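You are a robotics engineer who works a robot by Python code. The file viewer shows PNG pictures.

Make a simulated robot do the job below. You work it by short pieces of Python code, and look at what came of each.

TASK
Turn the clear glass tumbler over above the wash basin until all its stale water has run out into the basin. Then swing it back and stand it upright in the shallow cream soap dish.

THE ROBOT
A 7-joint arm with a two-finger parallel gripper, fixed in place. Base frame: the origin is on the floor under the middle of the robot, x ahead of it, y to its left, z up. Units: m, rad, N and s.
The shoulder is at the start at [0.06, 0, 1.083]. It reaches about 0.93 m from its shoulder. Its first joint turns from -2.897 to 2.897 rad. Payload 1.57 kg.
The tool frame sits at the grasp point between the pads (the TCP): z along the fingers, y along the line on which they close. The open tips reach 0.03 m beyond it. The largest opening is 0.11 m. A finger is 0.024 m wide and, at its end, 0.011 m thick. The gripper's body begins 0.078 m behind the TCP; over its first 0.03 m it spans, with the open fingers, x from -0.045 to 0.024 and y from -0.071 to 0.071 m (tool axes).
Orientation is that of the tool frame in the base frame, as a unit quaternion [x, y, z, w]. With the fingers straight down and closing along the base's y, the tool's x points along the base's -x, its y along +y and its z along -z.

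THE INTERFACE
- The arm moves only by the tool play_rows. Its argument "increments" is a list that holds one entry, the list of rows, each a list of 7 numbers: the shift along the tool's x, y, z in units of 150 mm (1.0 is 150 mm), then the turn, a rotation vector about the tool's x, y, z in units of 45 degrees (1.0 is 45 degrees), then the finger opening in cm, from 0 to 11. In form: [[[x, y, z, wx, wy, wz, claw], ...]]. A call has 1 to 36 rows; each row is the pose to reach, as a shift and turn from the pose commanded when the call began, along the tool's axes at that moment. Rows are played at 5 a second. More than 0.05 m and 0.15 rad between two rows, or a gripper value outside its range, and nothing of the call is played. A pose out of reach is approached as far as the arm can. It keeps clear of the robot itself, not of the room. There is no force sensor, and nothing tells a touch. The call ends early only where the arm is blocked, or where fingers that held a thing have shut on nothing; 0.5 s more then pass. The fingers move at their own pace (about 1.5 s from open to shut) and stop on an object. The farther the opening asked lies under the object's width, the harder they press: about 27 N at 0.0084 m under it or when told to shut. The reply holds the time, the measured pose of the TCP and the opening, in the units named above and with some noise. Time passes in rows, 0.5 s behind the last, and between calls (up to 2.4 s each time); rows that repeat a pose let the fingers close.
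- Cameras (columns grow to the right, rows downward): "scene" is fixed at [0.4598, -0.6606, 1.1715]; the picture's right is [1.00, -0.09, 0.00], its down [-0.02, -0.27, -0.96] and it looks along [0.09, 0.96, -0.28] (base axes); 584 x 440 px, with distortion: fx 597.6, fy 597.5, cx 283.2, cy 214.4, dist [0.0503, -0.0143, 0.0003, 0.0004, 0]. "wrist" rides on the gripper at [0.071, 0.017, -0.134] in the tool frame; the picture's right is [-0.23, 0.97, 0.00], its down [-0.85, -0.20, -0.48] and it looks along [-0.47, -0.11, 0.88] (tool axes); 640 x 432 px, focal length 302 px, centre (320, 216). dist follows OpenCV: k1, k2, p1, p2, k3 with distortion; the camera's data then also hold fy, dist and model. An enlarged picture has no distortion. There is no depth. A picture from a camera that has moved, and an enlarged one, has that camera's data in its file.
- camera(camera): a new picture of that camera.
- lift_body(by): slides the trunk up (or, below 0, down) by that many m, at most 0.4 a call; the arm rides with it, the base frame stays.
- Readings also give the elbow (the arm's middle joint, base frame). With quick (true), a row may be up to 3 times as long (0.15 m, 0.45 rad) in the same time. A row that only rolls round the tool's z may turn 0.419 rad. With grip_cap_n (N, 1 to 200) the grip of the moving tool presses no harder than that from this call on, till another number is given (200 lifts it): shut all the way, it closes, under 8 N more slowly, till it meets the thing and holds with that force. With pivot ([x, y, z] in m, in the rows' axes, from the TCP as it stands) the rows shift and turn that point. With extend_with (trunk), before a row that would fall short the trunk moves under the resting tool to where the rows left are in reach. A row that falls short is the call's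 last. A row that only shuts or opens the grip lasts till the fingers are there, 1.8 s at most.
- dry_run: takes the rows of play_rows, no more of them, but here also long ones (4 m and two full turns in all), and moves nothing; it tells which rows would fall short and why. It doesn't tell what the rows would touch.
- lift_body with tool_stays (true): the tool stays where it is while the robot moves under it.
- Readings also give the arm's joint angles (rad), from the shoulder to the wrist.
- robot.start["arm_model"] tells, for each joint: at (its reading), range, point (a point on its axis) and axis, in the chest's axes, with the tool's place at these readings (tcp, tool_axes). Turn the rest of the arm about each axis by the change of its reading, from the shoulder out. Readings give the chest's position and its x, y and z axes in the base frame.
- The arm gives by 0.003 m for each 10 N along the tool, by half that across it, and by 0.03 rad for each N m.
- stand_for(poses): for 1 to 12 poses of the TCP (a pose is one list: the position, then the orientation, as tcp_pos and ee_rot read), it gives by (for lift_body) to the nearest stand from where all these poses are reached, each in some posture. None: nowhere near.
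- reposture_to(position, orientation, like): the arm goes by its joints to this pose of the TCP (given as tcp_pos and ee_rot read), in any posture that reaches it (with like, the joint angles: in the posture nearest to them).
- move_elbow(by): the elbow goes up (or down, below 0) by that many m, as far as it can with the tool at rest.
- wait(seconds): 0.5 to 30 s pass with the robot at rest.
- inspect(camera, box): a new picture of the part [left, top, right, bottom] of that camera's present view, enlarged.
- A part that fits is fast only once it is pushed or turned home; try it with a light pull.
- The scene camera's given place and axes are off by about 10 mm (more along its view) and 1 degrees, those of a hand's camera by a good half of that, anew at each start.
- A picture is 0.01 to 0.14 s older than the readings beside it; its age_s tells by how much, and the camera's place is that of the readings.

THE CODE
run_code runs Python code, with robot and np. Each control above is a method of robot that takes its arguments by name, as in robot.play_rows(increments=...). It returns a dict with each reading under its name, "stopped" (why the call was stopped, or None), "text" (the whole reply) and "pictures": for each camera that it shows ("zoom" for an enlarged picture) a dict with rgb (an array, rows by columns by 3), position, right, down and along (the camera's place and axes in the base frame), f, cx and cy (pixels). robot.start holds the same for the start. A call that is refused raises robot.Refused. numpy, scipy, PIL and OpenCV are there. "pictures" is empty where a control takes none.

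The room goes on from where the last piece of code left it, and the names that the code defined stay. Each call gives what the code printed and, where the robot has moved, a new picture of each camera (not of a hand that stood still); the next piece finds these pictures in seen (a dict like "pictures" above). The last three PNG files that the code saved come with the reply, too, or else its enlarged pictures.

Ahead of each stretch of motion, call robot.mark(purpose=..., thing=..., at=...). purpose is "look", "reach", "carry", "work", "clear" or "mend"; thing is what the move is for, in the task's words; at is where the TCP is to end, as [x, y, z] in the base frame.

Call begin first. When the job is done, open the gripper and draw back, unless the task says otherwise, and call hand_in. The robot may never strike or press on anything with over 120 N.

Request:
begin()

```text
The code runs in /workdir/runs/start0.
clock: 0.0
tcp_pos: [0.3836, -0.0065, 1.1537]
ee_rot: [0.0, 1.0, 0.0, 0.001]
grip_width: 0.1101
joint angles: [0.016, -0.286, 0.028, 1.92, 0.0, 1.48, -0.016]
elbow: [0.0128, 0.0021, 1.3929]
trunk travel left (down, up): [-0.49, 0.1]
chest position: [-0.0006, -0.0001, 1.0824]
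chest axes: [[1.0, -0.0004, 0.0], [0.0004, 1.0, 0.0], [0.0, 0.0, 1.0]]
at 0 s; pictures: scene, wrist
```

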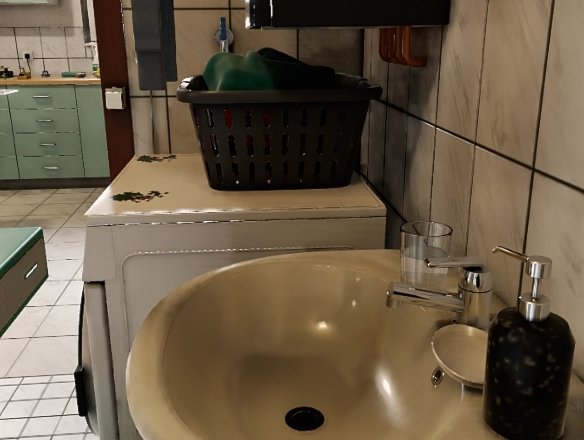

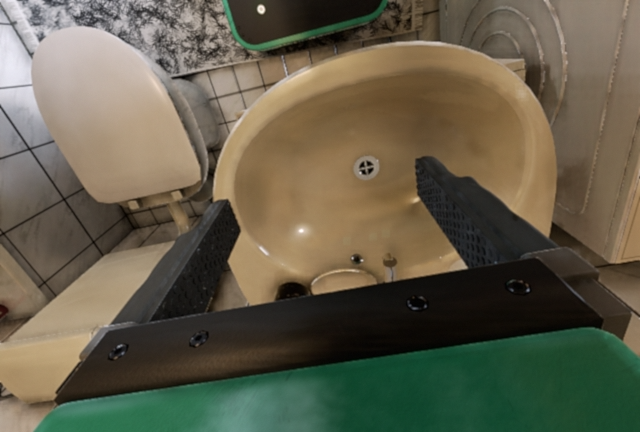

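```python
print(robot.start.keys())
for k,v in robot.start.items():
    if k not in('pictures',): print(k, v)
for c,p in robot.start['pictures'].items():
    print(c,{k:v for k,v in p.items() if k!='rgb'})
from PIL import Image
z1=robot.inspect(camera='scene',box=[370,200,584,440])['pictures']['zoom']
z2=robot.inspect(camera='scene',box=[380,205,500,325])['pictures']['zoom']
z3=robot.inspect(camera='scene',box=[410,290,530,410])['pictures']['zoom']
for z in (z1,z2,z3): print({k:v for k,v in z.items() if k!='rgb'}, z['rgb'].shape)
```

```text
dict_keys(['stopped', 'text', 'clock', 'tcp_pos', 'ee_rot', 'grip_width', 'joint angles', 'elbow', 'trunk travel left (down, up)', 'chest position', 'chest axes', 'pictures', 'arm_model'])
stopped None
text clock: 0.0
tcp_pos: [0.3836, -0.0065, 1.1537]
ee_rot: [0.0, 1.0, 0.0, 0.001]
grip_width: 0.1101
joint angles: [0.016, -0.286, 0.028, 1.92, 0.0, 1.48, -0.016]
elbow: [0.0128, 0.0021, 1.3929]
trunk travel left (down, up): [-0.49, 0.1]
chest position: [-0.0006, -0.0001, 1.0824]
chest axes: [[1.0, -0.0004, 0.0], [0.0004, 1.0, 0.0], [0.0, 0.0, 1.0]]
clock 0.0
tcp_pos [0.3836, -0.0065, 1.1537]
ee_rot [0.0, 1.0, 0.0, 0.001]
grip_width 0.1101
joint angles [0.016, -0.286, 0.028, 1.92, 0.0, 1.48, -0.016]
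elbow [0.0128, 0.0021, 1.3929]
trunk travel left (down, up) [-0.49, 0.1]
chest position [-0.0006, -0.0001, 1.0824]
chest axes [[1.0, -0.0004, 0.0], [0.0004, 1.0, 0.0], [0.0, 0.0, 1.0]]
arm_model {'at': [0.01571, -0.28693, 0.02862, 1.92021, -0.00052, 1.47969, -0.01484], 'range': [[-2.86234, 2.86234], [-1.46608, 2.05949], [-0.45379, 1.65806], [0.03491, 2.56563], [-1.46608, 1.46608], [-2.00713, 2.00713], [-3.00197, 3.00197]], 'point': [[0.06, 0.0, -0.164], [0.06, -0.0001, 0.0001], [0.0158, 0.0006, 0.1501], [0.0117, 0.0007, 0.3108], [0.3067, -0.004, 0.321], [0.3836, -0.0051, 0.314], [0.3836, -0.0051, 0.244]], 'axis': [[0.0, 0.0, -1.0], [0.0158, 0.9999, 0.0], [0.0158, 0.9999, 0.0], [0.0158, 0.9999, 0.0], [-0.091, 0.0015, -0.9958], [0.0152, 0.9999, 0.0001], [-0.0001, 0.0001, -1.0]], 'slides': [False, False, False, False, False, False, False], 'tcp': [0.3836, -0.0051, 0.071], 'tool_axes': [[-1.0, 0.0003, 0.0001], [0.0003, 1.0, 0.0001], [-0.0001, 0.0001, -1.0]]}
scene {'position': array([ 0.4598, -0.6606,  1.1715]), 'right': array([ 0.9959, -0.0905,  0.    ]), 'down': array([-0.0249, -0.2746, -0.9612]), 'along': array([ 0.087 ,  0.9573, -0.2757]), 'f': 597.6, 'cx': 283.2, 'cy': 214.4, 'fy': 597.5, 'dist': array([ 0.0503, -0.0143,  0.0003,  0.0004,  0.    ]), 'model': 'radial', 'age_s': 0.128}
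wrist {'position': array([0.3109, 0.0118, 1.2861]), 'right': array([ 2.273e-01,  9.738e-01, -8.000e-04]), 'down': array([ 0.8553, -0.1992,  0.4783]), 'along': array([ 0.4657, -0.1094, -0.8782]), 'f': 302.4, 'cx': 320.0, 'cy': 216.0, 'age_s': 0.105}
{'position': array([ 0.4598, -0.6606,  1.1715]), 'right': array([ 0.9959, -0.0905,  0.    ]), 'down': array([-0.0249, -0.2746, -0.9612]), 'along': array([ 0.087 ,  0.9573, -0.2757]), 'f': 1110.6, 'cx': 29.4, 'cy': 26.7, 'age_s': 0.128} (443, 584, 3)
{'position': array([ 0.4598, -0.6606,  1.1715]), 'right': array([ 0.9959, -0.0905,  0.    ]), 'down': array([-0.0249, -0.2746, -0.9612]), 'along': array([ 0.087 ,  0.9573, -0.2757]), 'f': 2211.4, 'cx': -285.0, 'cy': 34.8, 'age_s': 0.128} (443, 584, 3)
{'position': array([ 0.4598, -0.6606,  1.1715]), 'right': array([ 0.9959, -0.0905,  0.    ]), 'down': array([-0.0249, -0.2746, -0.9612]), 'along': array([ 0.087 ,  0.9573, -0.2757]), 'f': 2219.0, 'cx': -395.6, 'cy': -278.3, 'age_s': 0.128} (443, 584, 3)
at 0 s; pictures: 002_zoom.png, 003_zoom.png, 004_zoom.png
```

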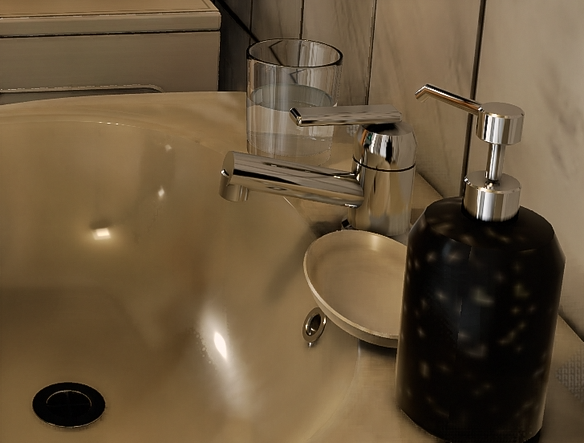

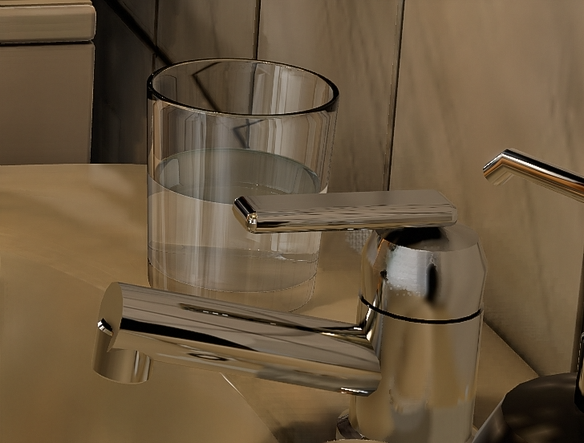

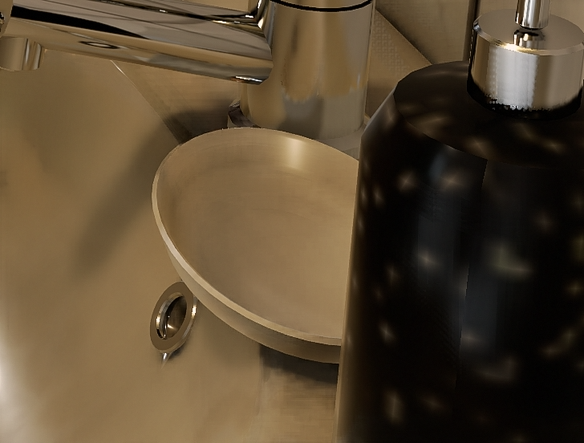

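```python
w1=robot.inspect(camera='wrist',box=[260,220,420,330])['pictures']['zoom']
w2=robot.inspect(camera='wrist',box=[200,20,570,310])['pictures']['zoom']
z4=robot.inspect(camera='scene',box=[230,0,584,260])['pictures']['zoom']
for z in (w1,w2,z4): print({k:v for k,v in z.items() if k!='rgb'}, z['rgb'].shape)
```

```text
{'position': array([0.3109, 0.0118, 1.2861]), 'right': array([ 2.273e-01,  9.738e-01, -8.000e-04]), 'down': array([ 0.8553, -0.1992,  0.4783]), 'along': array([ 0.4657, -0.1094, -0.8782]), 'f': 1187.7, 'cx': 241.5, 'cy': -15.7, 'age_s': 0.105} (432, 640, 3)
{'position': array([0.3109, 0.0118, 1.2861]), 'right': array([ 2.273e-01,  9.738e-01, -8.000e-04]), 'down': array([ 0.8553, -0.1992,  0.4783]), 'along': array([ 0.4657, -0.1094, -0.8782]), 'f': 450.5, 'cx': 223.2, 'cy': 292.0, 'age_s': 0.105} (432, 640, 3)
{'position': array([ 0.4598, -0.6606,  1.1715]), 'right': array([ 0.9959, -0.0905,  0.    ]), 'down': array([-0.0249, -0.2746, -0.9612]), 'along': array([ 0.087 ,  0.9573, -0.2757]), 'f': 996.3, 'cx': 88.5, 'cy': 361.0, 'age_s': 0.128} (443, 584, 3)
at 0 s; pictures: 005_zoom.png, 006_zoom.png, 007_zoom.png
```

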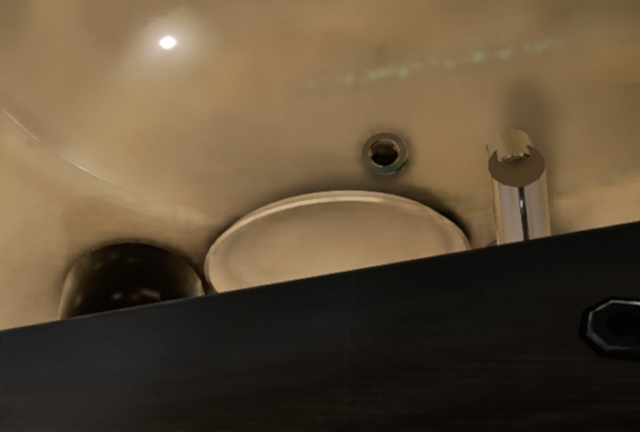

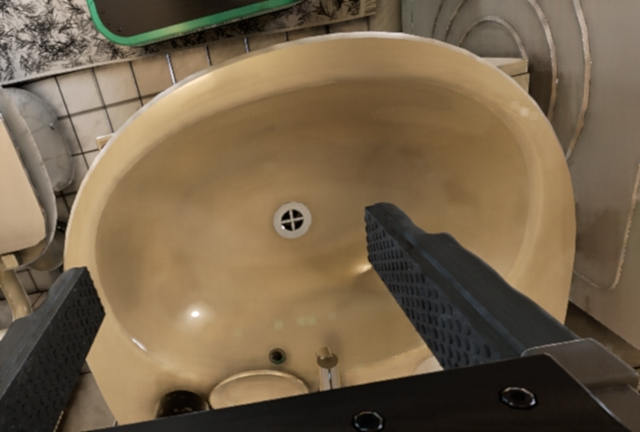

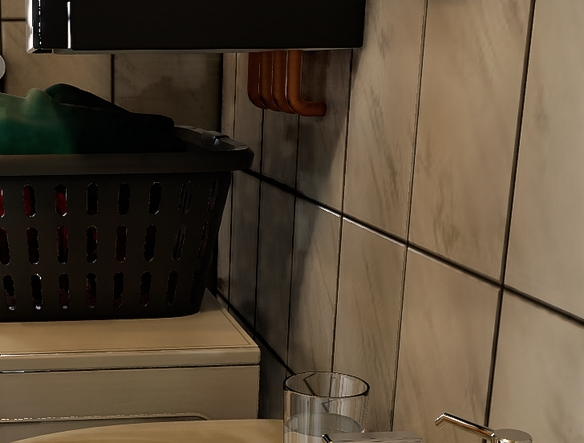

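```python
def ray(p,u,v):
    d=p['along']+p['right']*(u-p['cx'])/p['f']+p['down']*(v-p['cy'])/p.get('fy',p['f'])
    return np.array(p['position']),d/np.linalg.norm(d)
def tri(*obs):
    A=np.zeros((3,3));b=np.zeros(3);R=[]
    for p,u,v in obs:
        o,d=ray(p,u,v);M=np.eye(3)-np.outer(d,d);A+=M;b+=M@o;R.append((o,d))
    x=np.linalg.solve(A,b)
    return x.round(4),[round(float(np.linalg.norm(np.cross(x-o,d))),4) for o,d in R]
def onz(p,u,v,z):
    o,d=ray(p,u,v);return o+d*(z-o[2])/d[2]
def proj(p,X):
    X=np.atleast_2d(X)-p['position'];z=X@p['along']
    return np.c_[p['cx']+p['f']*(X@p['right'])/z,p['cy']+p['f']*(X@p['down'])/z]
print('drain',tri((z1,68.5,405),(w2,292,219)))
print('overflow',tri((z3,173,316),(w1,385,154)))
print('spout',tri((z2,110,315),(w1,517,165)))
for z in (0.80,0.82,0.84,0.86,0.88):
    print(z,'glass base',onz(z2,230,290,z).round(3),'dish', [onz(z3,*q,z).round(3)[:2] for q in [(152,195),(245,128),(340,345),(200,285)]], [onz(w1,*q,z).round(3)[:2] for q in [(205,268),(340,190),(470,245)]])
for z in (0.9,0.92,0.94,0.96):
    a=onz(z2,147,85,z);b=onz(z2,339,93,z);c=onz(z2,240,59,z);d=onz(z2,250,116,z)
    print(z,((a+b)/2).round(3),np.linalg.norm(a-b),np.linalg.norm(c-d))
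Image.fromarray(z2['rgb']).resize((1168,886),Image.LANCZOS).save('a.png')
Image.fromarray(w2['rgb']).resize((1280,864),Image.LANCZOS).save('b.png')
```

```text
drain (array([0.5507, 0.059 , 0.6652]), [0.0045, 0.0045])
overflow (array([ 0.7143, -0.0011,  0.7608]), [0.0034, 0.0034])
spout (array([0.6644, 0.0586, 0.8535]), [0.0041, 0.0041])
0.8 glass base [0.763 0.209 0.8  ] dish [array([0.713, 0.017]), array([0.764, 0.064]), array([ 0.739, -0.082]), array([ 0.709, -0.043])] [array([ 0.733, -0.107]), array([ 0.698, -0.027]), array([0.749, 0.033])]
0.82 glass base [0.747 0.162 0.82 ] dish [array([ 0.699, -0.02 ]), array([0.748, 0.025]), array([ 0.724, -0.113]), array([ 0.695, -0.077])] [array([ 0.715, -0.102]), array([ 0.682, -0.025]), array([0.731, 0.032])]
0.84 glass base [0.731 0.115 0.84 ] dish [array([ 0.686, -0.056]), array([ 0.731, -0.014]), array([ 0.709, -0.144]), array([ 0.682, -0.11 ])] [array([ 0.698, -0.097]), array([ 0.666, -0.024]), array([0.713, 0.032])]
0.86 glass base [0.714 0.068 0.86 ] dish [array([ 0.672, -0.093]), array([ 0.715, -0.053]), array([ 0.694, -0.175]), array([ 0.668, -0.143])] [array([ 0.681, -0.092]), array([ 0.65 , -0.022]), array([0.695, 0.031])]
0.88 glass base [0.698 0.021 0.88 ] dish [array([ 0.658, -0.129]), array([ 0.699, -0.092]), array([ 0.679, -0.206]), array([ 0.655, -0.176])] [array([ 0.663, -0.088]), array([ 0.634, -0.02 ]), array([0.677, 0.03 ])]
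0.9 [0.754 0.182 0.9  ] 0.07703995994901638 0.07985177861994511
0.92 [0.732 0.12  0.92 ] 0.07136482477781801 0.07396951131829158
0.94 [0.71  0.058 0.94 ] 0.0656896896066197 0.06808724401663828
0.96 [ 0.689 -0.004  0.96 ] 0.06001455443542148 0.06220497671498492
at 0 s; pictures: a.png, b.png
```

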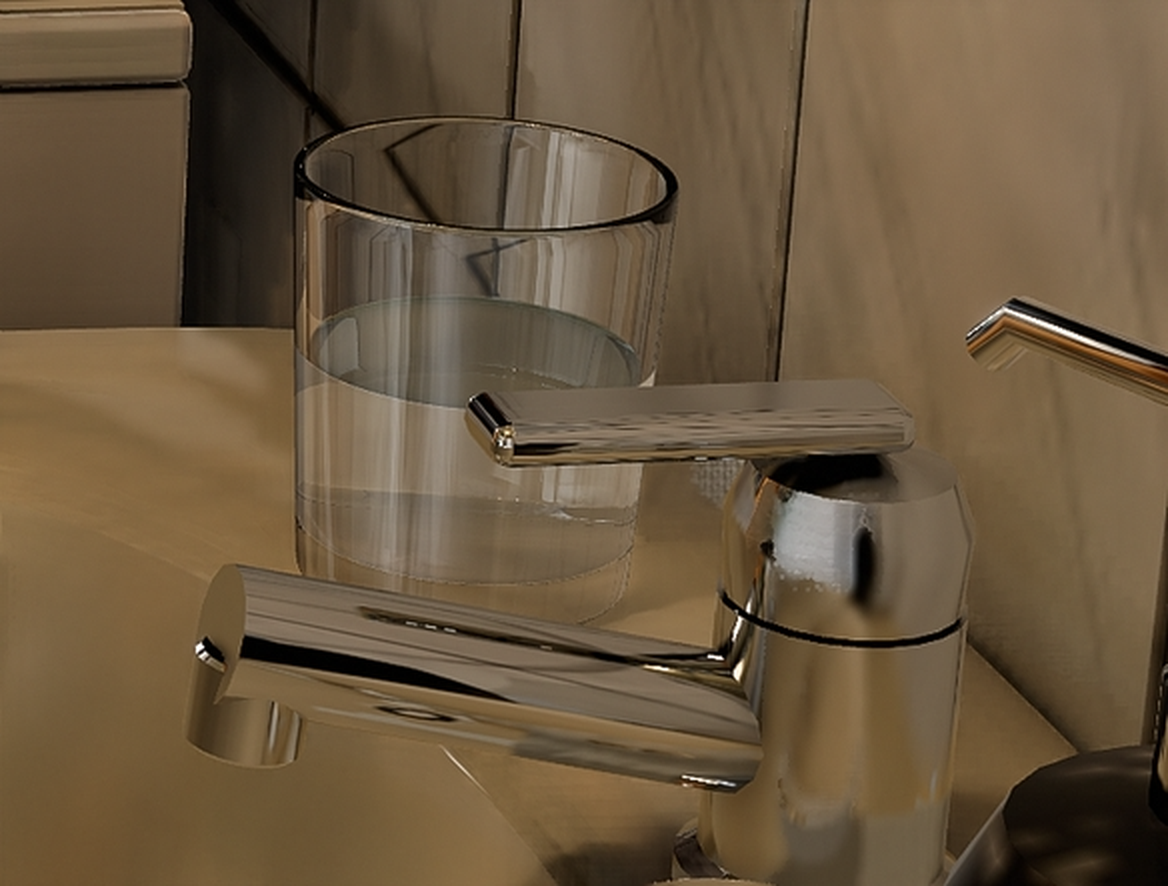

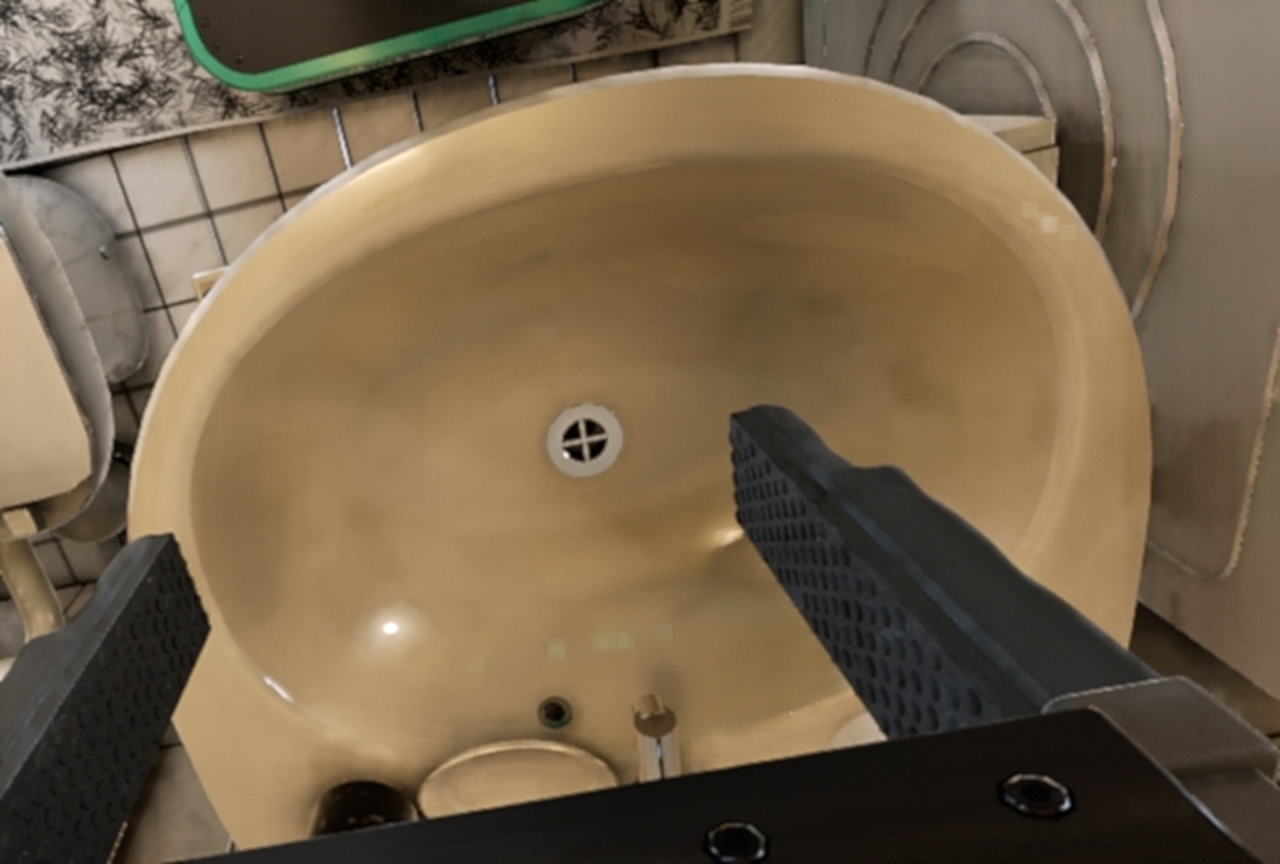

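```python
from scipy.spatial.transform import Rotation as Rot
from scipy.interpolate import PchipInterpolator, CubicSpline
import cv2
R_down=np.array([[-1,0,0],[0,1,0],[0,0,-1.]])
def ori(pitch,yaw=0,roll=0):
    # pitch: degrees below horizontal of tool z
    return (Rot.from_euler('z',yaw,degrees=True)*Rot.from_euler('y',pitch-90,degrees=True)*Rot.from_matrix(R_down)*Rot.from_euler('z',roll,degrees=True))
print(ori(30).as_matrix().round(3))
cmd=np.array([0.3836,-0.0055,1.154,90,0,0.])
def rows_from(states,grips,c=None):
    c=cmd if c is None else c
    R0=ori(*c[3:]);out=[]
    for s,g in zip(states,grips):
        d=R0.inv().apply(s[:3]-c[:3])/0.15
        w=(R0.inv()*ori(*s[3:])).as_rotvec()/(np.pi/4)
        out.append([float(v) for v in (*d,*w,g)])
    return out
def steps(states,c=None):
    c=cmd if c is None else c
    S=[c]+list(states)
    return max(np.linalg.norm(a[:3]-b[:3]) for a,b in zip(S,S[1:])),max((ori(*a[3:]).inv()*ori(*b[3:])).magnitude() for a,b in zip(S,S[1:]))
def ease(n,a=0.25):
    t=np.arange(1,n+1)/n;v=1/(1-a)
    return np.where(t<a,v*t*t/(2*a),np.where(t>1-a,1-v*(1-t)**2/(2*a),v*(t-a/2)))
def path(wps,n,ts=None,c=None):
    c=cmd if c is None else c
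    W=np.array([c]+[np.array(w,float) for w in wps])
    ts=np.linspace(0,1,len(W)) if ts is None else np.array(ts)
    return PchipInterpolator(ts,W)(ease(n))
def show(r):
    print(r['text'])
def play(states,grip,**kw):
    global cmd
    g=np.broadcast_to(grip,(len(states),))
    r=robot.play_rows(increments=[rows_from(states,g)],**kw)
    cmd=np.array(states[-1]);show(r)
    print('cmd',cmd.round(4),'err',(np.array(r['tcp_pos'])-cmd[:3]).round(4),np.degrees((Rot.from_quat(r['ee_rot'])*ori(*cmd[3:]).inv()).as_rotvec()).round(2))
    return r
S=path([[0.53,0.10,1.05,58,0,0],[0.64,0.185,0.93,30,0,0],[0.755,0.185,0.86,30,0,0]],30)
print(steps(S))
print(robot.dry_run(increments=[rows_from(S,[11]*30)])['text'])
S=np.array([[0.755,0.185,0.86,30,0,0],[0.72,0.185,0.90,30,0,0],[0.56,0.10,0.88,30,0,0],[0.56,0.10,0.88,20,0,90],[0.56,0.10,0.89,12,0,160],[0.56,0.10,0.89,20,0,80],[0.58,0.0,0.92,30,0,0],[0.74,-0.03,0.87,30,0,0]])
print(robot.dry_run(increments=[rows_from(S,[11]*len(S))])['text'])
for q in [(130,510),(1150,430),(730,65),(400,150),(190,500),(1058,400),(750,155),(450,200),(800,715)]:
    print(q,onz(w2,q[0]/2,q[1]/2,0.80).round(3))
```

```text
[[-0.5    0.     0.866]
 [ 0.     1.     0.   ]
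 [-0.866  0.    -0.5  ]]
(np.float64(0.027388646214667373), 0.08669520125244638)
every row is in reach
would fall short: row 5, 6 (row 5: joint 3, 7 at its end (1 is at the shoulder); short by 0.003 m and 0.297 rad; another posture of the arm reaches the last pose; with extend_with the robot looks for a place from which the rows are in reach)
(130, 510) [ 0.478 -0.219  0.8  ]
(1150, 430) [0.562 0.358 0.8  ]
(730, 65) [0.33  0.143 0.8  ]
(400, 150) [ 0.329 -0.016  0.8  ]
(190, 500) [ 0.48  -0.182  0.8  ]
(1058, 400) [0.533 0.307 0.8  ]
(750, 155) [0.37 0.15 0.8 ]
(450, 200) [0.357 0.003 0.8  ]
(800, 715) [0.719 0.158 0.8  ]
at 0 s; pictures: scene, wrist
```

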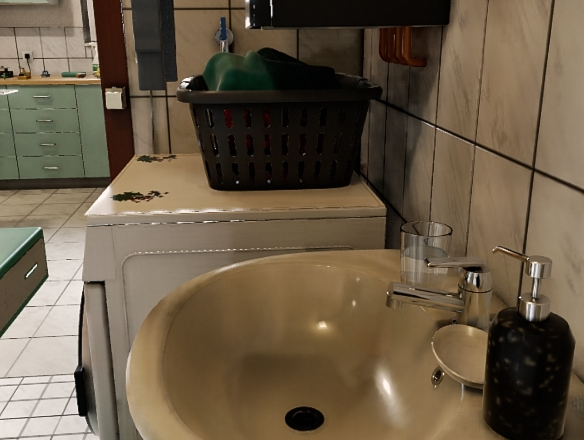

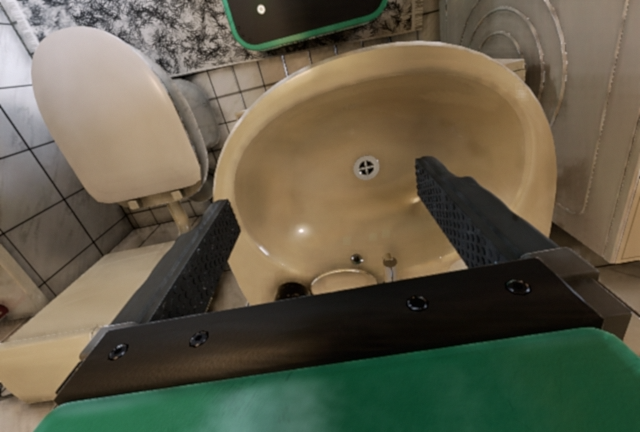

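```python
from scipy.optimize import least_squares
M=robot.start['arm_model'];q0=np.array(M['at']);rng=np.array(M['range'])
def fk(q,h=1.083):
    p=np.array(M['tcp']);R=Rot.from_matrix(np.array(M['tool_axes']).T);pts=[np.array(x) for x in M['point']]
    for i in range(6,-1,-1):
        a=np.array(M['axis'][i]);r=Rot.from_rotvec(a/np.linalg.norm(a)*(q[i]-q0[i]));o=np.array(M['point'][i])
        p=r.apply(p-o)+o;R=r*R
        for j in range(i+1,7): pts[j]=r.apply(pts[j]-o)+o
    return p+[0,0,h],R,np.array(pts)+[0,0,h]
def ik(s,qi,h=1.083):
    s=np.array(s,float)
    def f(q):
        p,R,_=fk(q,h);return np.r_[(p-s[:3])*10,(R*ori(*s[3:]).inv()).as_rotvec()*2,(q-qi)*0.01]
    r=least_squares(f,np.clip(qi,rng[:,0]+1e-3,rng[:,1]-1e-3),bounds=(rng[:,0],rng[:,1]));return r.x,np.linalg.norm(r.fun[:6])
def chain(SS,h=1.083,q=None):
    q=q0.copy() if q is None else np.array(q)
    for s in SS:
        q,e=ik(s,q,h);print(np.round(s,3),q.round(2),round(e,3),fk(q,h)[2][[3,5]].round(2).tolist())
chain([[0.53,0.10,1.05,58,0,0],[0.64,0.185,0.93,30,0,0]]+list(S))
print()
chain([[0.53,0.10,1.05,58,5,0],[0.64,0.17,0.93,30,8,0],[0.755,0.185,0.86,30,8,0],[0.58,0.12,0.88,30,12,0],[0.58,0.12,0.88,22,12,-90],[0.58,0.12,0.89,15,12,-165],[0.58,0.12,0.89,15,12,165],[0.74,-0.03,0.87,30,0,0]])
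```

```text
[ 0.53  0.1   1.05 58.    0.    0.  ] [-0.33 -0.2   0.23  2.02  0.2   0.55  0.17] 0.0 [[0.07, 0.0, 1.39], [0.4, 0.1, 1.26]]
[ 0.64   0.185  0.93  30.     0.     0.   ] [-0.55  0.26  0.49  1.78  0.5  -0.32  0.47] 0.0 [[0.21, 0.09, 1.32], [0.43, 0.19, 1.05]]
[ 0.755  0.185  0.86  30.     0.     0.   ] [-0.42  0.7   0.4   1.35  0.38 -0.3   0.34] 0.0 [[0.3, 0.1, 1.24], [0.54, 0.19, 0.98]]
[ 0.72   0.185  0.9   30.     0.     0.   ] [-0.45  0.53  0.42  1.52  0.41 -0.29  0.36] 0.0 [[0.26, 0.1, 1.28], [0.51, 0.19, 1.02]]
[ 0.56  0.1   0.88 30.    0.    0.  ] [-0.45  0.14  0.57  2.1   0.48 -0.62  0.53] 0.0 [[0.2, 0.07, 1.33], [0.35, 0.1, 1.0]]
[ 0.56  0.1   0.88 20.    0.   90.  ] [-0.53 -0.01  1.03  1.84  0.7  -0.75  2.29] 0.0 [[0.19, 0.08, 1.29], [0.33, 0.1, 0.96]]
[5.6e-01 1.0e-01 8.9e-01 1.2e+01 0.0e+00 1.6e+02] [-0.29 -0.59  1.66  1.58  0.24 -0.82  3.  ] 0.277 [[0.13, 0.02, 1.26], [0.33, 0.06, 0.95]]
[ 0.56  0.1   0.89 20.    0.   80.  ] [-0.5  -0.44  1.48  1.62  0.58 -0.61  1.94] 0.0 [[0.14, 0.04, 1.27], [0.33, 0.1, 0.97]]
[ 0.58  0.    0.92 30.    0.    0.  ] [-0.   -0.59  1.33  1.72  0.   -0.36  0.  ] 0.0 [[0.11, -0.0, 1.3], [0.37, 0.0, 1.04]]
[ 0.74 -0.03  0.87 30.    0.    0.  ] [ 0.07  0.2   1.12  1.07 -0.07 -0.3  -0.06] 0.0 [[0.25, -0.01, 1.24], [0.53, -0.03, 0.99]]

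[ 0.53  0.1   1.05 58.    5.    0.  ] [-0.28 -0.21  0.23  2.03  0.12  0.54  0.1 ] 0.0 [[0.07, 0.0, 1.39], [0.4, 0.09, 1.26]]
[ 0.64  0.17  0.93 30.    8.    0.  ] [-0.41  0.19  0.51  1.84  0.26 -0.42  0.24] 0.0 [[0.2, 0.06, 1.33], [0.43, 0.14, 1.05]]
[ 0.755  0.185  0.86  30.     8.     0.   ] [-0.34  0.66  0.42  1.39  0.18 -0.36  0.16] 0.0 [[0.3, 0.08, 1.25], [0.55, 0.16, 0.98]]
[ 0.58  0.12  0.88 30.   12.    0.  ] [-0.25  0.16  0.54  2.07  0.04 -0.68  0.05] 0.0 [[0.21, 0.04, 1.33], [0.37, 0.08, 1.0]]
[  0.58   0.12   0.88  22.    12.   -90.  ] [-0.26  0.23  0.57  2.07  0.07 -0.91 -1.49] 0.0 [[0.23, 0.04, 1.32], [0.36, 0.07, 0.97]]
[ 5.80e-01  1.20e-01  8.90e-01  1.50e+01  1.20e+01 -1.65e+02] [-0.28  0.32  0.52  2.1   0.16 -1.11 -2.72] 0.001 [[0.24, 0.05, 1.31], [0.35, 0.07, 0.95]]
[5.80e-01 1.20e-01 8.90e-01 1.50e+01 1.20e+01 1.65e+02] [-0.35  0.75 -0.19  2.47  0.39 -1.18 -3.  ] 0.025 [[0.27, 0.08, 1.31], [0.35, 0.07, 0.95]]
[ 0.74 -0.03  0.87 30.    0.    0.  ] [ 0.09  1.61 -0.23  1.46  1.47 -2.01 -3.  ] 3.646 [[0.38, -0.03, 1.07], [0.49, -0.12, 0.8]]
at 0 s; pictures: none, as the robot has not moved
```

```python
robot.mark(purpose='reach',thing='clear glass tumbler',at=[0.755,0.185,0.86])
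S=path([[0.57,0.125,0.995,50,6,0]],12)
print(steps(S))
r=play(S,11)
```

```text
(np.float64(0.030843333713590427), 0.07843756654105088)
clock: 3.0
tcp_pos: [0.5696, 0.1247, 0.9936]
ee_rot: [-0.05, 0.939, 0.018, 0.34]
grip_width: 0.1101
joint angles: [-0.328, -0.086, 0.321, 2.009, 0.147, 0.211, 0.141]
elbow: [0.1175, 0.0206, 1.3817]
joints allow a turn about the tool's z of: [2.793, -3.142]
trunk travel left (down, up): [-0.49, 0.1]
chest position: [-0.0007, -0.0001, 1.0824]
chest axes: [[1.0, 0.0, 0.0001], [0.0, 1.0, -0.0001], [-0.0001, 0.0001, 1.0]]
cmd [ 0.57   0.125  0.995 50.     6.     0.   ] err [-0.0004 -0.0003 -0.0014] [-0.03  0.19  0.09]
at 3 s; pictures: scene, wrist
```

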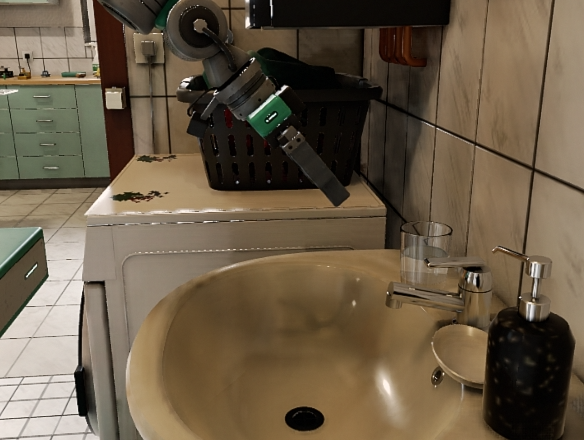

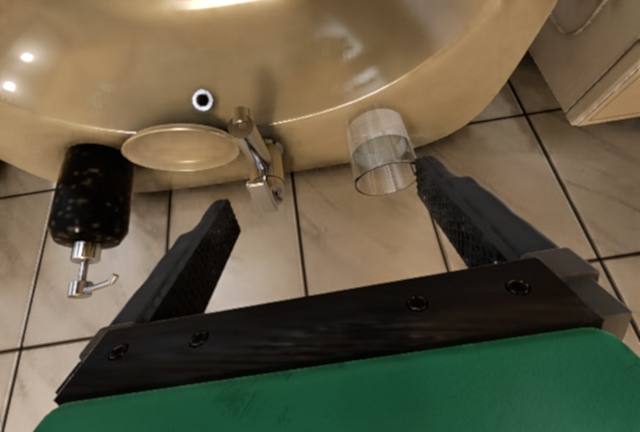

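```python
A_w=seen['wrist'];A_r=r
a1=robot.inspect(camera='wrist',box=[310,100,460,202])['pictures']['zoom']
a2=robot.inspect(camera='wrist',box=[105,85,305,220])['pictures']['zoom']
a3=robot.inspect(camera='scene',box=[240,80,400,220])['pictures']['zoom']
a4=robot.inspect(camera='wrist',box=[20,130,200,310])['pictures']['zoom']
def up(p,name,k=2): Image.fromarray(p['rgb']).resize((p['rgb'].shape[1]*k,p['rgb'].shape[0]*k),Image.LANCZOS).save(name)
up(a1,'a.png');up(a2,'b.png');up(a3,'c.png')
for z in (a1,a2,a3): print({k:v for k,v in z.items() if k!='rgb'}, z['rgb'].shape)
```

```text
{'position': array([0.4283, 0.1276, 1.05  ]), 'right': array([0.0735, 0.9867, 0.1448]), 'down': array([ 0.3673, -0.1618,  0.9159]), 'along': array([ 0.9272, -0.014 , -0.3744]), 'f': 1280.9, 'cx': 44.7, 'cy': 491.3, 'age_s': 0.111} (432, 640, 3)
{'position': array([0.4283, 0.1276, 1.05  ]), 'right': array([0.0735, 0.9867, 0.1448]), 'down': array([ 0.3673, -0.1618,  0.9159]), 'along': array([ 0.9272, -0.014 , -0.3744]), 'f': 967.8, 'cx': 688.0, 'cy': 419.2, 'age_s': 0.111} (432, 640, 3)
{'position': array([ 0.4598, -0.6606,  1.1715]), 'right': array([ 0.9959, -0.0905,  0.    ]), 'down': array([-0.0249, -0.2746, -0.9612]), 'along': array([ 0.087 ,  0.9573, -0.2757]), 'f': 1894.8, 'cx': 175.6, 'cy': 425.1, 'age_s': 0.1} (443, 584, 3)
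at 3 s; pictures: a.png, b.png, c.png
```

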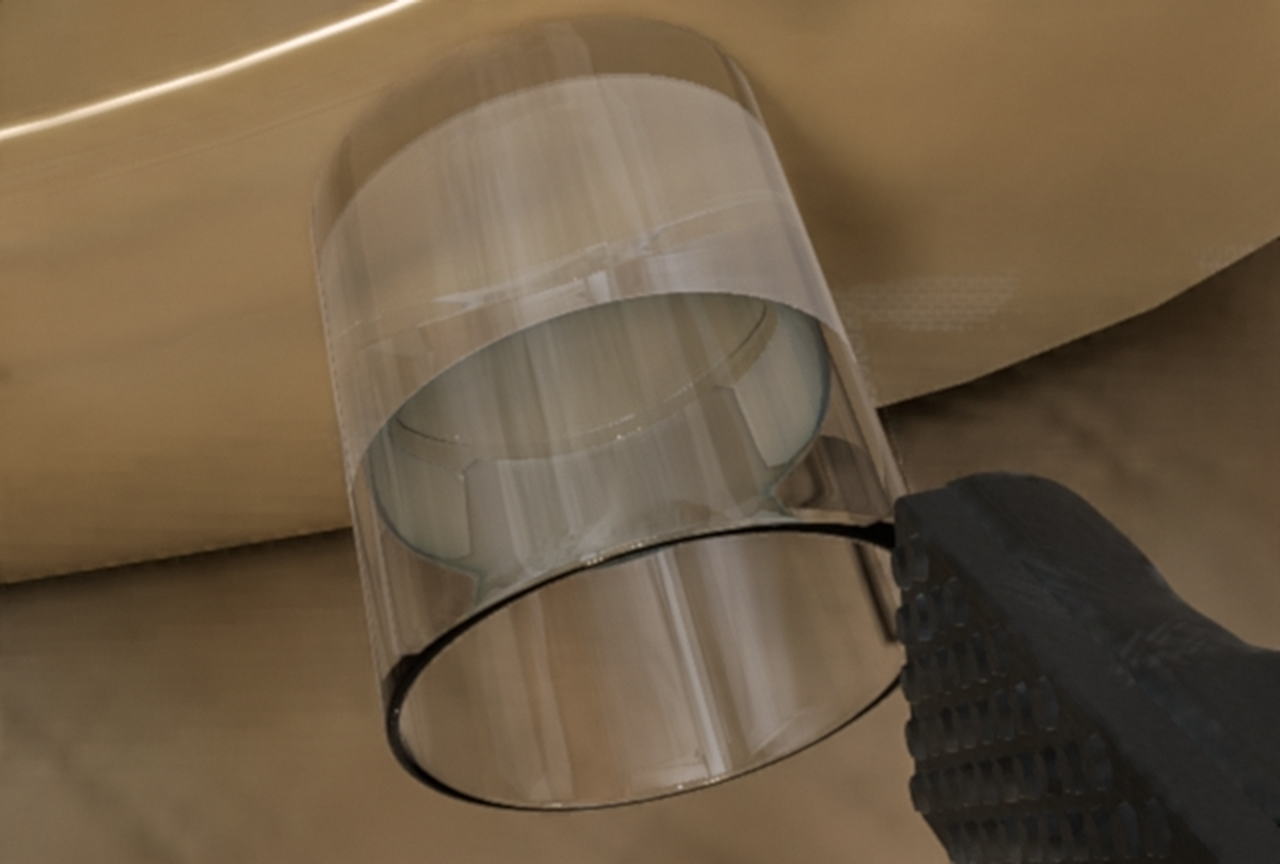

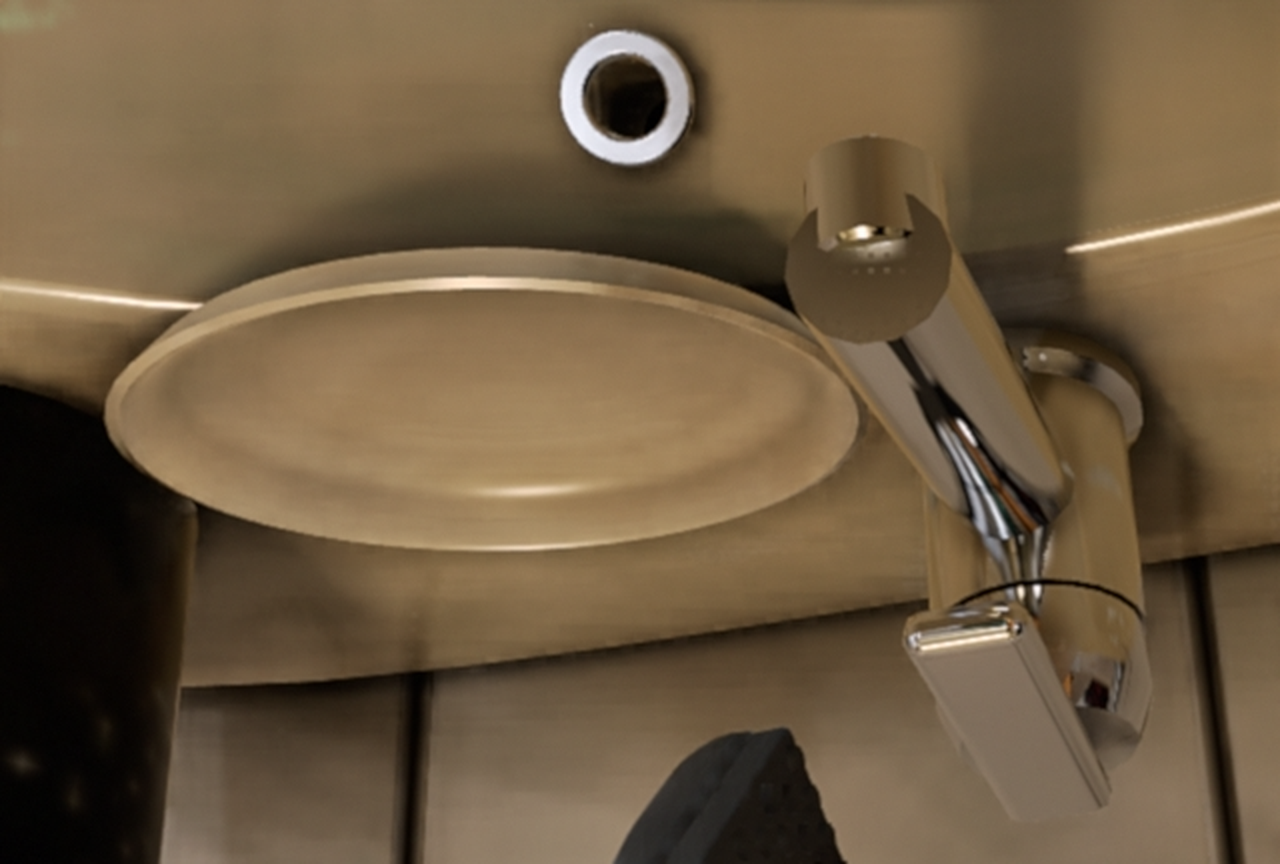

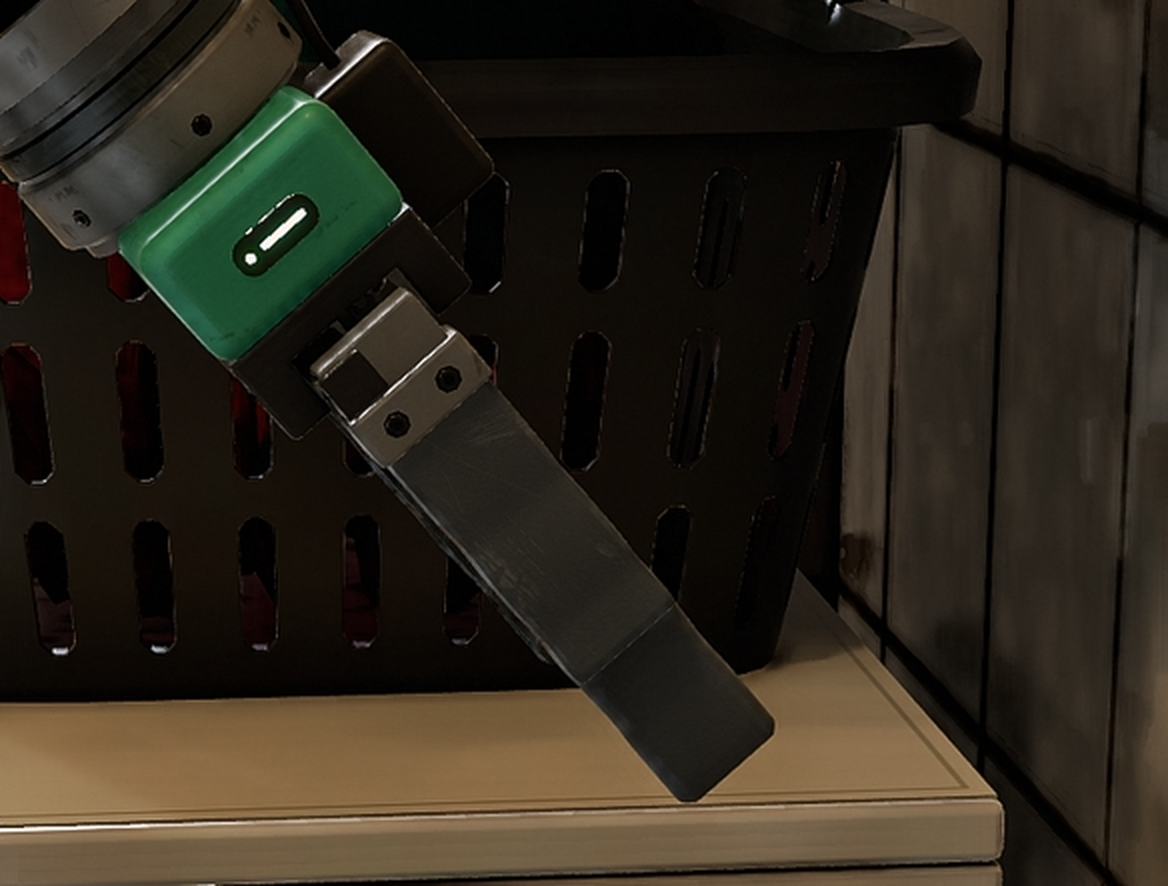

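```python
def pose_of(r): return np.array(r['tcp_pos']),Rot.from_quat(r['ee_rot'])
P0=pose_of(robot.start);PA=pose_of(A_r)
for p in (w1,w2): p['tool']=P0
for p in (a1,a2,a4,A_w): p['tool']=PA
def corr(p,x):
    q=dict(p)
    if 'tool' in p:
        R=p['tool'][1];dp=R.apply(x[6:9]);dr=Rot.from_rotvec(R.apply(x[9:12]))
    else: dp=x[0:3];dr=Rot.from_rotvec(x[3:6])
    q['position']=p['position']+dp
    for k in('right','down','along'): q[k]=dr.apply(p[k])
    return q
h=lambda L:np.array(L,float)/2
pts={'drain':[(z1,68.5,405),(w2,292.5,219.5)],'over':[(z3,173,316),(w1,385,154),(a2,313.5,48.5)],'spout':[(z2,110,315),(w1,517,165),(a2,434,134)]}
known=[(a3,PA[0]+PA[1].apply([0,-0.06,0.03]),(367.5,384),3),
 (A_w,PA[0]+PA[1].apply([0.0115,-0.055,0.03]),(227,198.5),2),(A_w,PA[0]+PA[1].apply([-0.0115,-0.055,0.03]),(240.5,230),2),
 (A_w,PA[0]+PA[1].apply([0.0115,0.055,0.03]),(415,158.5),2),(A_w,PA[0]+PA[1].apply([-0.0115,0.055,0.03]),(417,195),2)]
rim=[(z2,h([(295,172),(340,133),(400,119),(470,116),(560,126),(630,148),(678,186),(650,217),(590,230),(520,232),(430,224),(350,205)])),
     (a1,h([(386,715),(405,768),(470,802),(560,811),(660,799),(760,768),(850,722),(897,685),(860,525),(780,522),(690,534),(600,557),(500,599),(430,645)]))]
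base=[(a1,h([(345,135),(400,80),(480,35),(560,18),(640,17),(700,32)])),(z2,h([(590,622),(615,605)]))]
dish=[(z3,np.array([(152,195),(160,165),(185,143),(215,131),(250,127),(300,135),(350,156),(162,235),(190,273),(230,305),(280,331),(335,346)],float)),
      (a2,h([(105,412),(130,368),(200,326),(300,294),(400,279),(500,276),(600,283),(700,302),(800,340),(860,410),(830,465),(760,506),(660,537),(530,551),(400,546),(280,527),(180,494),(125,455)])),
      (w1,np.array([(205,268),(220,238),(260,210),(300,196),(345,190),(400,196),(440,214),(468,243)],float))]
def res(x,det=False):
    out=[x[0:3]/0.01,x[3:6]/0.017,x[6:9]/0.005,x[9:12]/0.01]
    for i,(k,obs) in enumerate(pts.items()):
        X=x[24+3*i:27+3*i]
        for p,u,v in obs: out.append((proj(corr(p,x),X)[0]-[u,v])/p['f']/0.002)
    for p,X,uv,s in known: out.append((proj(corr(p,x),X)[0]-uv)/s)
    gx,gy,gz,gr,bz,br=x[12:18]
    for L,z,rr,s in((rim,gz,gr,0.0015),(base,bz,br,0.003)):
        for p,uv in L:
            c=corr(p,x);Q=np.array([onz(c,u,v,z) for u,v in uv]);out.append((np.hypot(Q[:,0]-gx,Q[:,1]-gy)-rr)/s)
    out.append([(br-gr*0.91)/0.001])
    dx,dy,dz,da,db,dth=x[18:24]
    for p,uv in dish:
        c=corr(p,x);Q=np.array([onz(c,u,v,dz) for u,v in uv])[:,:2]-[dx,dy]
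        U=Q@np.array([[np.cos(dth),-np.sin(dth)],[np.sin(dth),np.cos(dth)]])
        out.append((np.hypot(U[:,0]/da,U[:,1]/db)-1)*0.055/0.0015)
    if det: return out
    return np.concatenate(out)
x0=np.r_[np.zeros(12),0.755,0.185,0.9,0.038,0.8,0.035,0.74,-0.03,0.815,0.048,0.07,0,0.55,0.06,0.665,0.714,0,0.76,0.664,0.058,0.853]
sol=least_squares(res,x0,x_scale=0.01);X=sol.x
sd=np.sqrt(np.diag(np.linalg.inv(sol.jac.T@sol.jac)))
np.set_printoptions(suppress=True,linewidth=160)
for n,a,b in(('scene',0,6),('wrist',6,12),('glass',12,18),('dish',18,24),('pts',24,33)): print(n,X[a:b].round(4),sd[a:b].round(4))
for o in res(X,True): print(np.round(o,1))
C=lambda p:corr(p,X)
print('lever tip',tri((C(z2),243,213),(C(a2),481,315)))
print('nozzle tip',tri((C(z2),490,176),(C(A_w),116,276)))
print('pump top',tri((C(z1),502,108),(C(A_w),79,293)))
print('tap top',tri((C(z2),425,238),(C(a2),523,365)))
up(a4,'a.png')
```

```text
scene [ 0.0001  0.0029 -0.0004 -0.0093  0.001   0.0105] [0.006  0.0064 0.0042 0.0042 0.0057 0.0076]
wrist [ 0.004  -0.0014 -0.0015  0.     -0.0019 -0.006 ] [0.0007 0.0012 0.0014 0.0055 0.0035 0.0031]
glass [0.7528 0.2089 0.885  0.0399 0.7965 0.0362] [0.0027 0.0015 0.0015 0.0004 0.0026 0.0011]
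dish [ 0.7348 -0.0352  0.8096  0.045   0.069  -0.1354] [0.002  0.002  0.002  0.0006 0.0007 0.0202]
pts [0.5469 0.0595 0.659  0.7105 0.0003 0.7565 0.6601 0.0598 0.8492] [0.0023 0.0029 0.0039 0.0023 0.0019 0.0026 0.0019 0.0013 0.0018]
[ 0.   0.3 -0. ]
[-0.5  0.1  0.6]
[ 0.8 -0.3 -0.3]
[ 0.  -0.2 -0.6]
[-0.  0.]
[0. 0.]
[ 0.6 -0.1]
[ 0.4 -1. ]
[-0.2  0.3]
[ 0.4 -0. ]
[ 0.2 -0.7]
[-0.1  0.2]
[-0.2 -0. ]
[ 0.9 -0.2]
[ 0.7 -0.1]
[-1.   0.1]
[-0.5 -0. ]
[ 0.3 -1.5 -0.3  0.5  0.4 -0.9 -0.7 -0.1 -0.  -0.4 -0.5 -0.2]
[-0.  -0.4 -0.   0.6  0.9  0.5 -0.1 -0.4  0.8  0.5  0.2  0.2  0.3  0.5]
[-0.4 -0.1  0.1 -0.2 -0.3 -0.3]
[0.6 0. ]
[-0.2]
[-0.3 -0.1 -0.3  0.2  0.8  0.6 -0.3 -0.2 -0.1 -0.   0.4  0.8]
[-0.  -0.4 -0.8 -0.4 -0.2 -0.2 -0.2 -0.3 -0.2 -0.1 -0.5 -0.4  0.5  0.3 -0.4 -0.4 -0.1 -0.1]
[ 0.5 -0.5 -0.1  0.9  1.4  0.7 -0.7 -0.1]
lever tip (array([0.7056, 0.0596, 0.8871]), [0.0002, 0.0002])
nozzle tip (array([ 0.7225, -0.0959,  0.9584]), [0.001, 0.001])
pump top (array([ 0.7416, -0.1482,  0.9683]), [0.0021, 0.0021])
tap top (array([0.7729, 0.0595, 0.875 ]), [0.0004, 0.0004])
at 3 s; pictures: a.png
```

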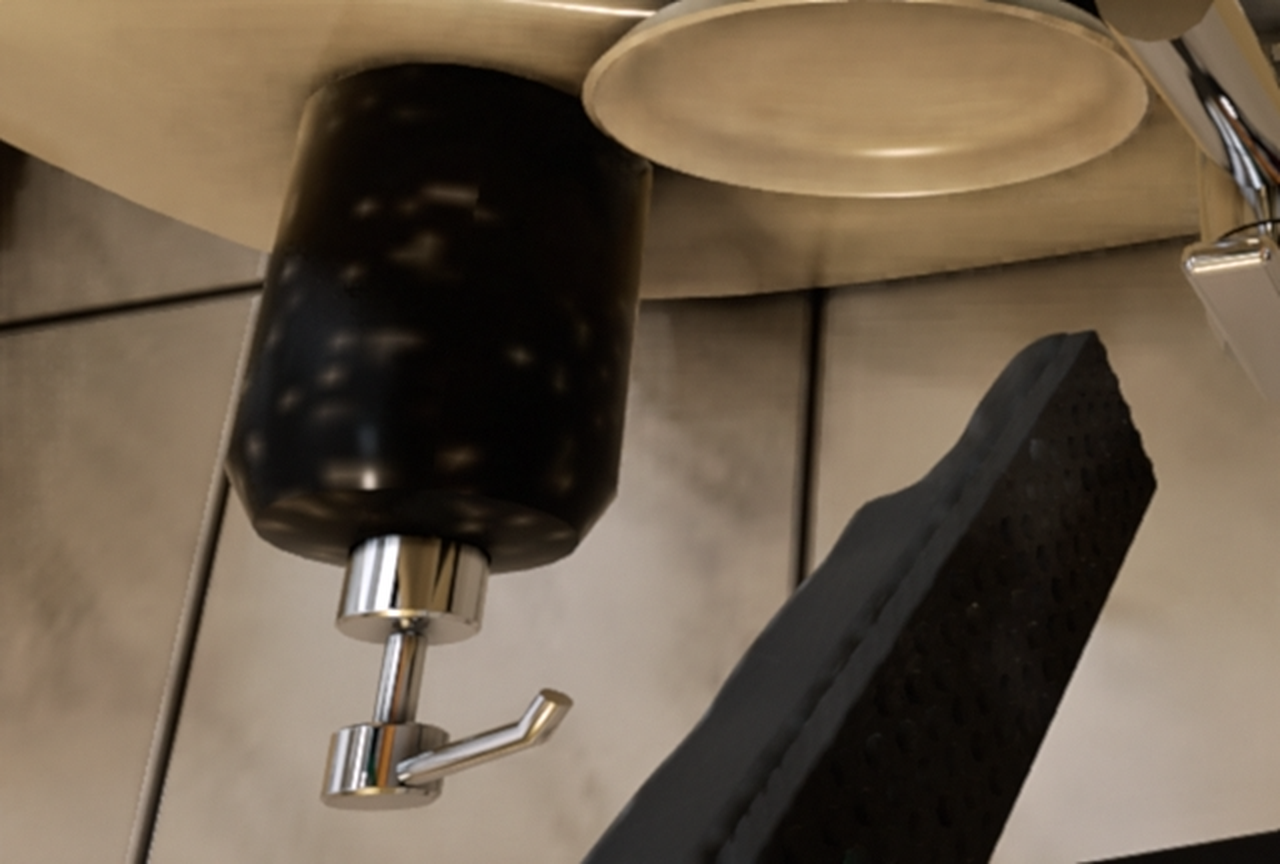

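```python
robot.mark(purpose='reach',thing='clear glass tumbler',at=[0.752,0.209,0.848])
S=path([[0.665,0.194,0.903,34,8,0],[0.752,0.209,0.848,30,8,0]],15,ts=[0,0.5,1])
print(steps(S));print(S.round(3))
r=play(S,11)
```

```text
(np.float64(0.02737943647226591), 0.056835891160212676)
[[ 0.572  0.127  0.992 49.48   6.071  0.   ]
 [ 0.579  0.134  0.985 47.939  6.284  0.   ]
 [ 0.591  0.145  0.972 45.451  6.63   0.   ]
 [ 0.607  0.159  0.955 42.226  7.079  0.   ]
 [ 0.624  0.172  0.939 39.136  7.495  0.   ]
 [ 0.64   0.183  0.923 36.577  7.806  0.   ]
 [ 0.657  0.191  0.909 34.671  7.977  0.   ]
 [ 0.673  0.196  0.897 33.439  8.     0.   ]
 [ 0.689  0.2    0.885 32.381  8.     0.   ]
 [ 0.705  0.204  0.875 31.454  8.     0.   ]
 [ 0.72   0.206  0.865 30.713  8.     0.   ]
 [ 0.734  0.208  0.857 30.239  8.     0.   ]
 [ 0.744  0.209  0.852 30.049  8.     0.   ]
 [ 0.75   0.209  0.849 30.003  8.     0.   ]
 [ 0.752  0.209  0.848 30.     8.     0.   ]]
clock: 6.4
tcp_pos: [0.7518, 0.2112, 0.8483]
ee_rot: [-0.059, 0.865, 0.033, 0.497]
grip_width: 0.1101
joint angles: [-0.394, 0.702, 0.428, 1.34, 0.239, -0.346, 0.213]
elbow: [0.2978, 0.1002, 1.2386]
joints allow a turn about the tool's z of: [2.793, -3.142]
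trunk travel left (down, up): [-0.49, 0.1]
chest position: [-0.0005, -0.0, 1.0824]
chest axes: [[1.0, 0.0, -0.0001], [0.0, 1.0, -0.0002], [0.0001, 0.0002, 1.0]]
cmd [ 0.752  0.209  0.848 30.     8.     0.   ] err [-0.0002  0.0022  0.0003] [-0.12  0.23 -0.25]
at 6 s; pictures: scene, wrist
```

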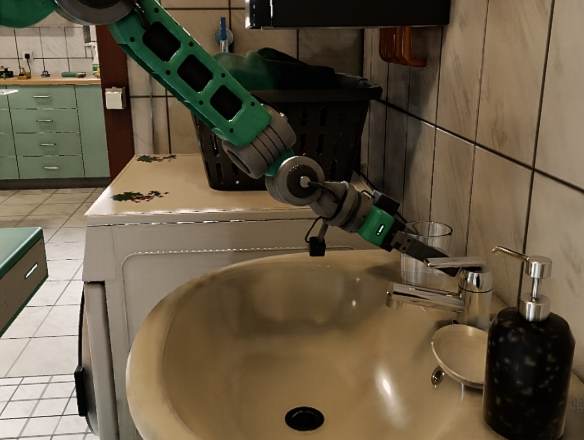

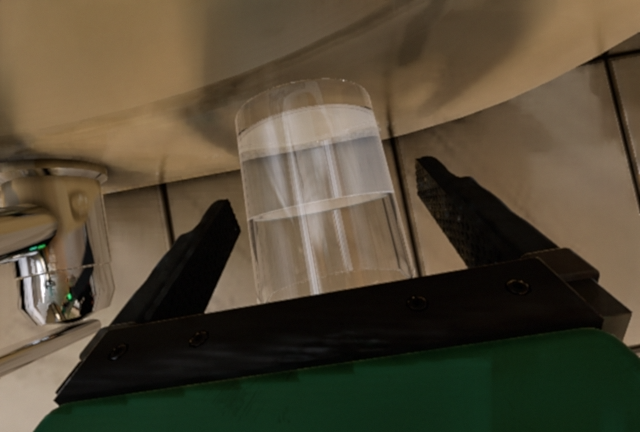

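```python
B_r=r;PB=pose_of(r);B_w=seen['wrist'];B_w['tool']=PB
b1=robot.inspect(camera='wrist',box=[150,60,500,310])['pictures']['zoom'];b1['tool']=PB
b2=robot.inspect(camera='scene',box=[360,190,500,310])['pictures']['zoom']
def circ(c,rr,n=90,R=None):
    t=np.linspace(0,2*np.pi,n);P=np.c_[rr*np.cos(t),rr*np.sin(t),0*t]
    return (P if R is None else R.apply(P))+c
def overlay(p,curves,name,k=2):
    im=cv2.resize(p['rgb'],None,fx=k,fy=k,interpolation=cv2.INTER_CUBIC)
    for cv in curves:
        for u,v in proj(C(p),cv)*k: cv2.circle(im,(int(round(u)),int(round(v))),1,(0,255,255),-1)
    Image.fromarray(im).save(name)
gx,gy,gz,gr,bz,br=X[12:18]
cur=[circ([gx,gy,gz],gr),circ([gx,gy,bz],br),PB[0]+PB[1].apply([[a,b,0.03] for a in(-.012,0,.012) for b in(-.055,.055)])]
overlay(b1,cur,'a.png');overlay(b2,cur,'b.png')
```

```text
at 6 s; pictures: a.png, b.png
```

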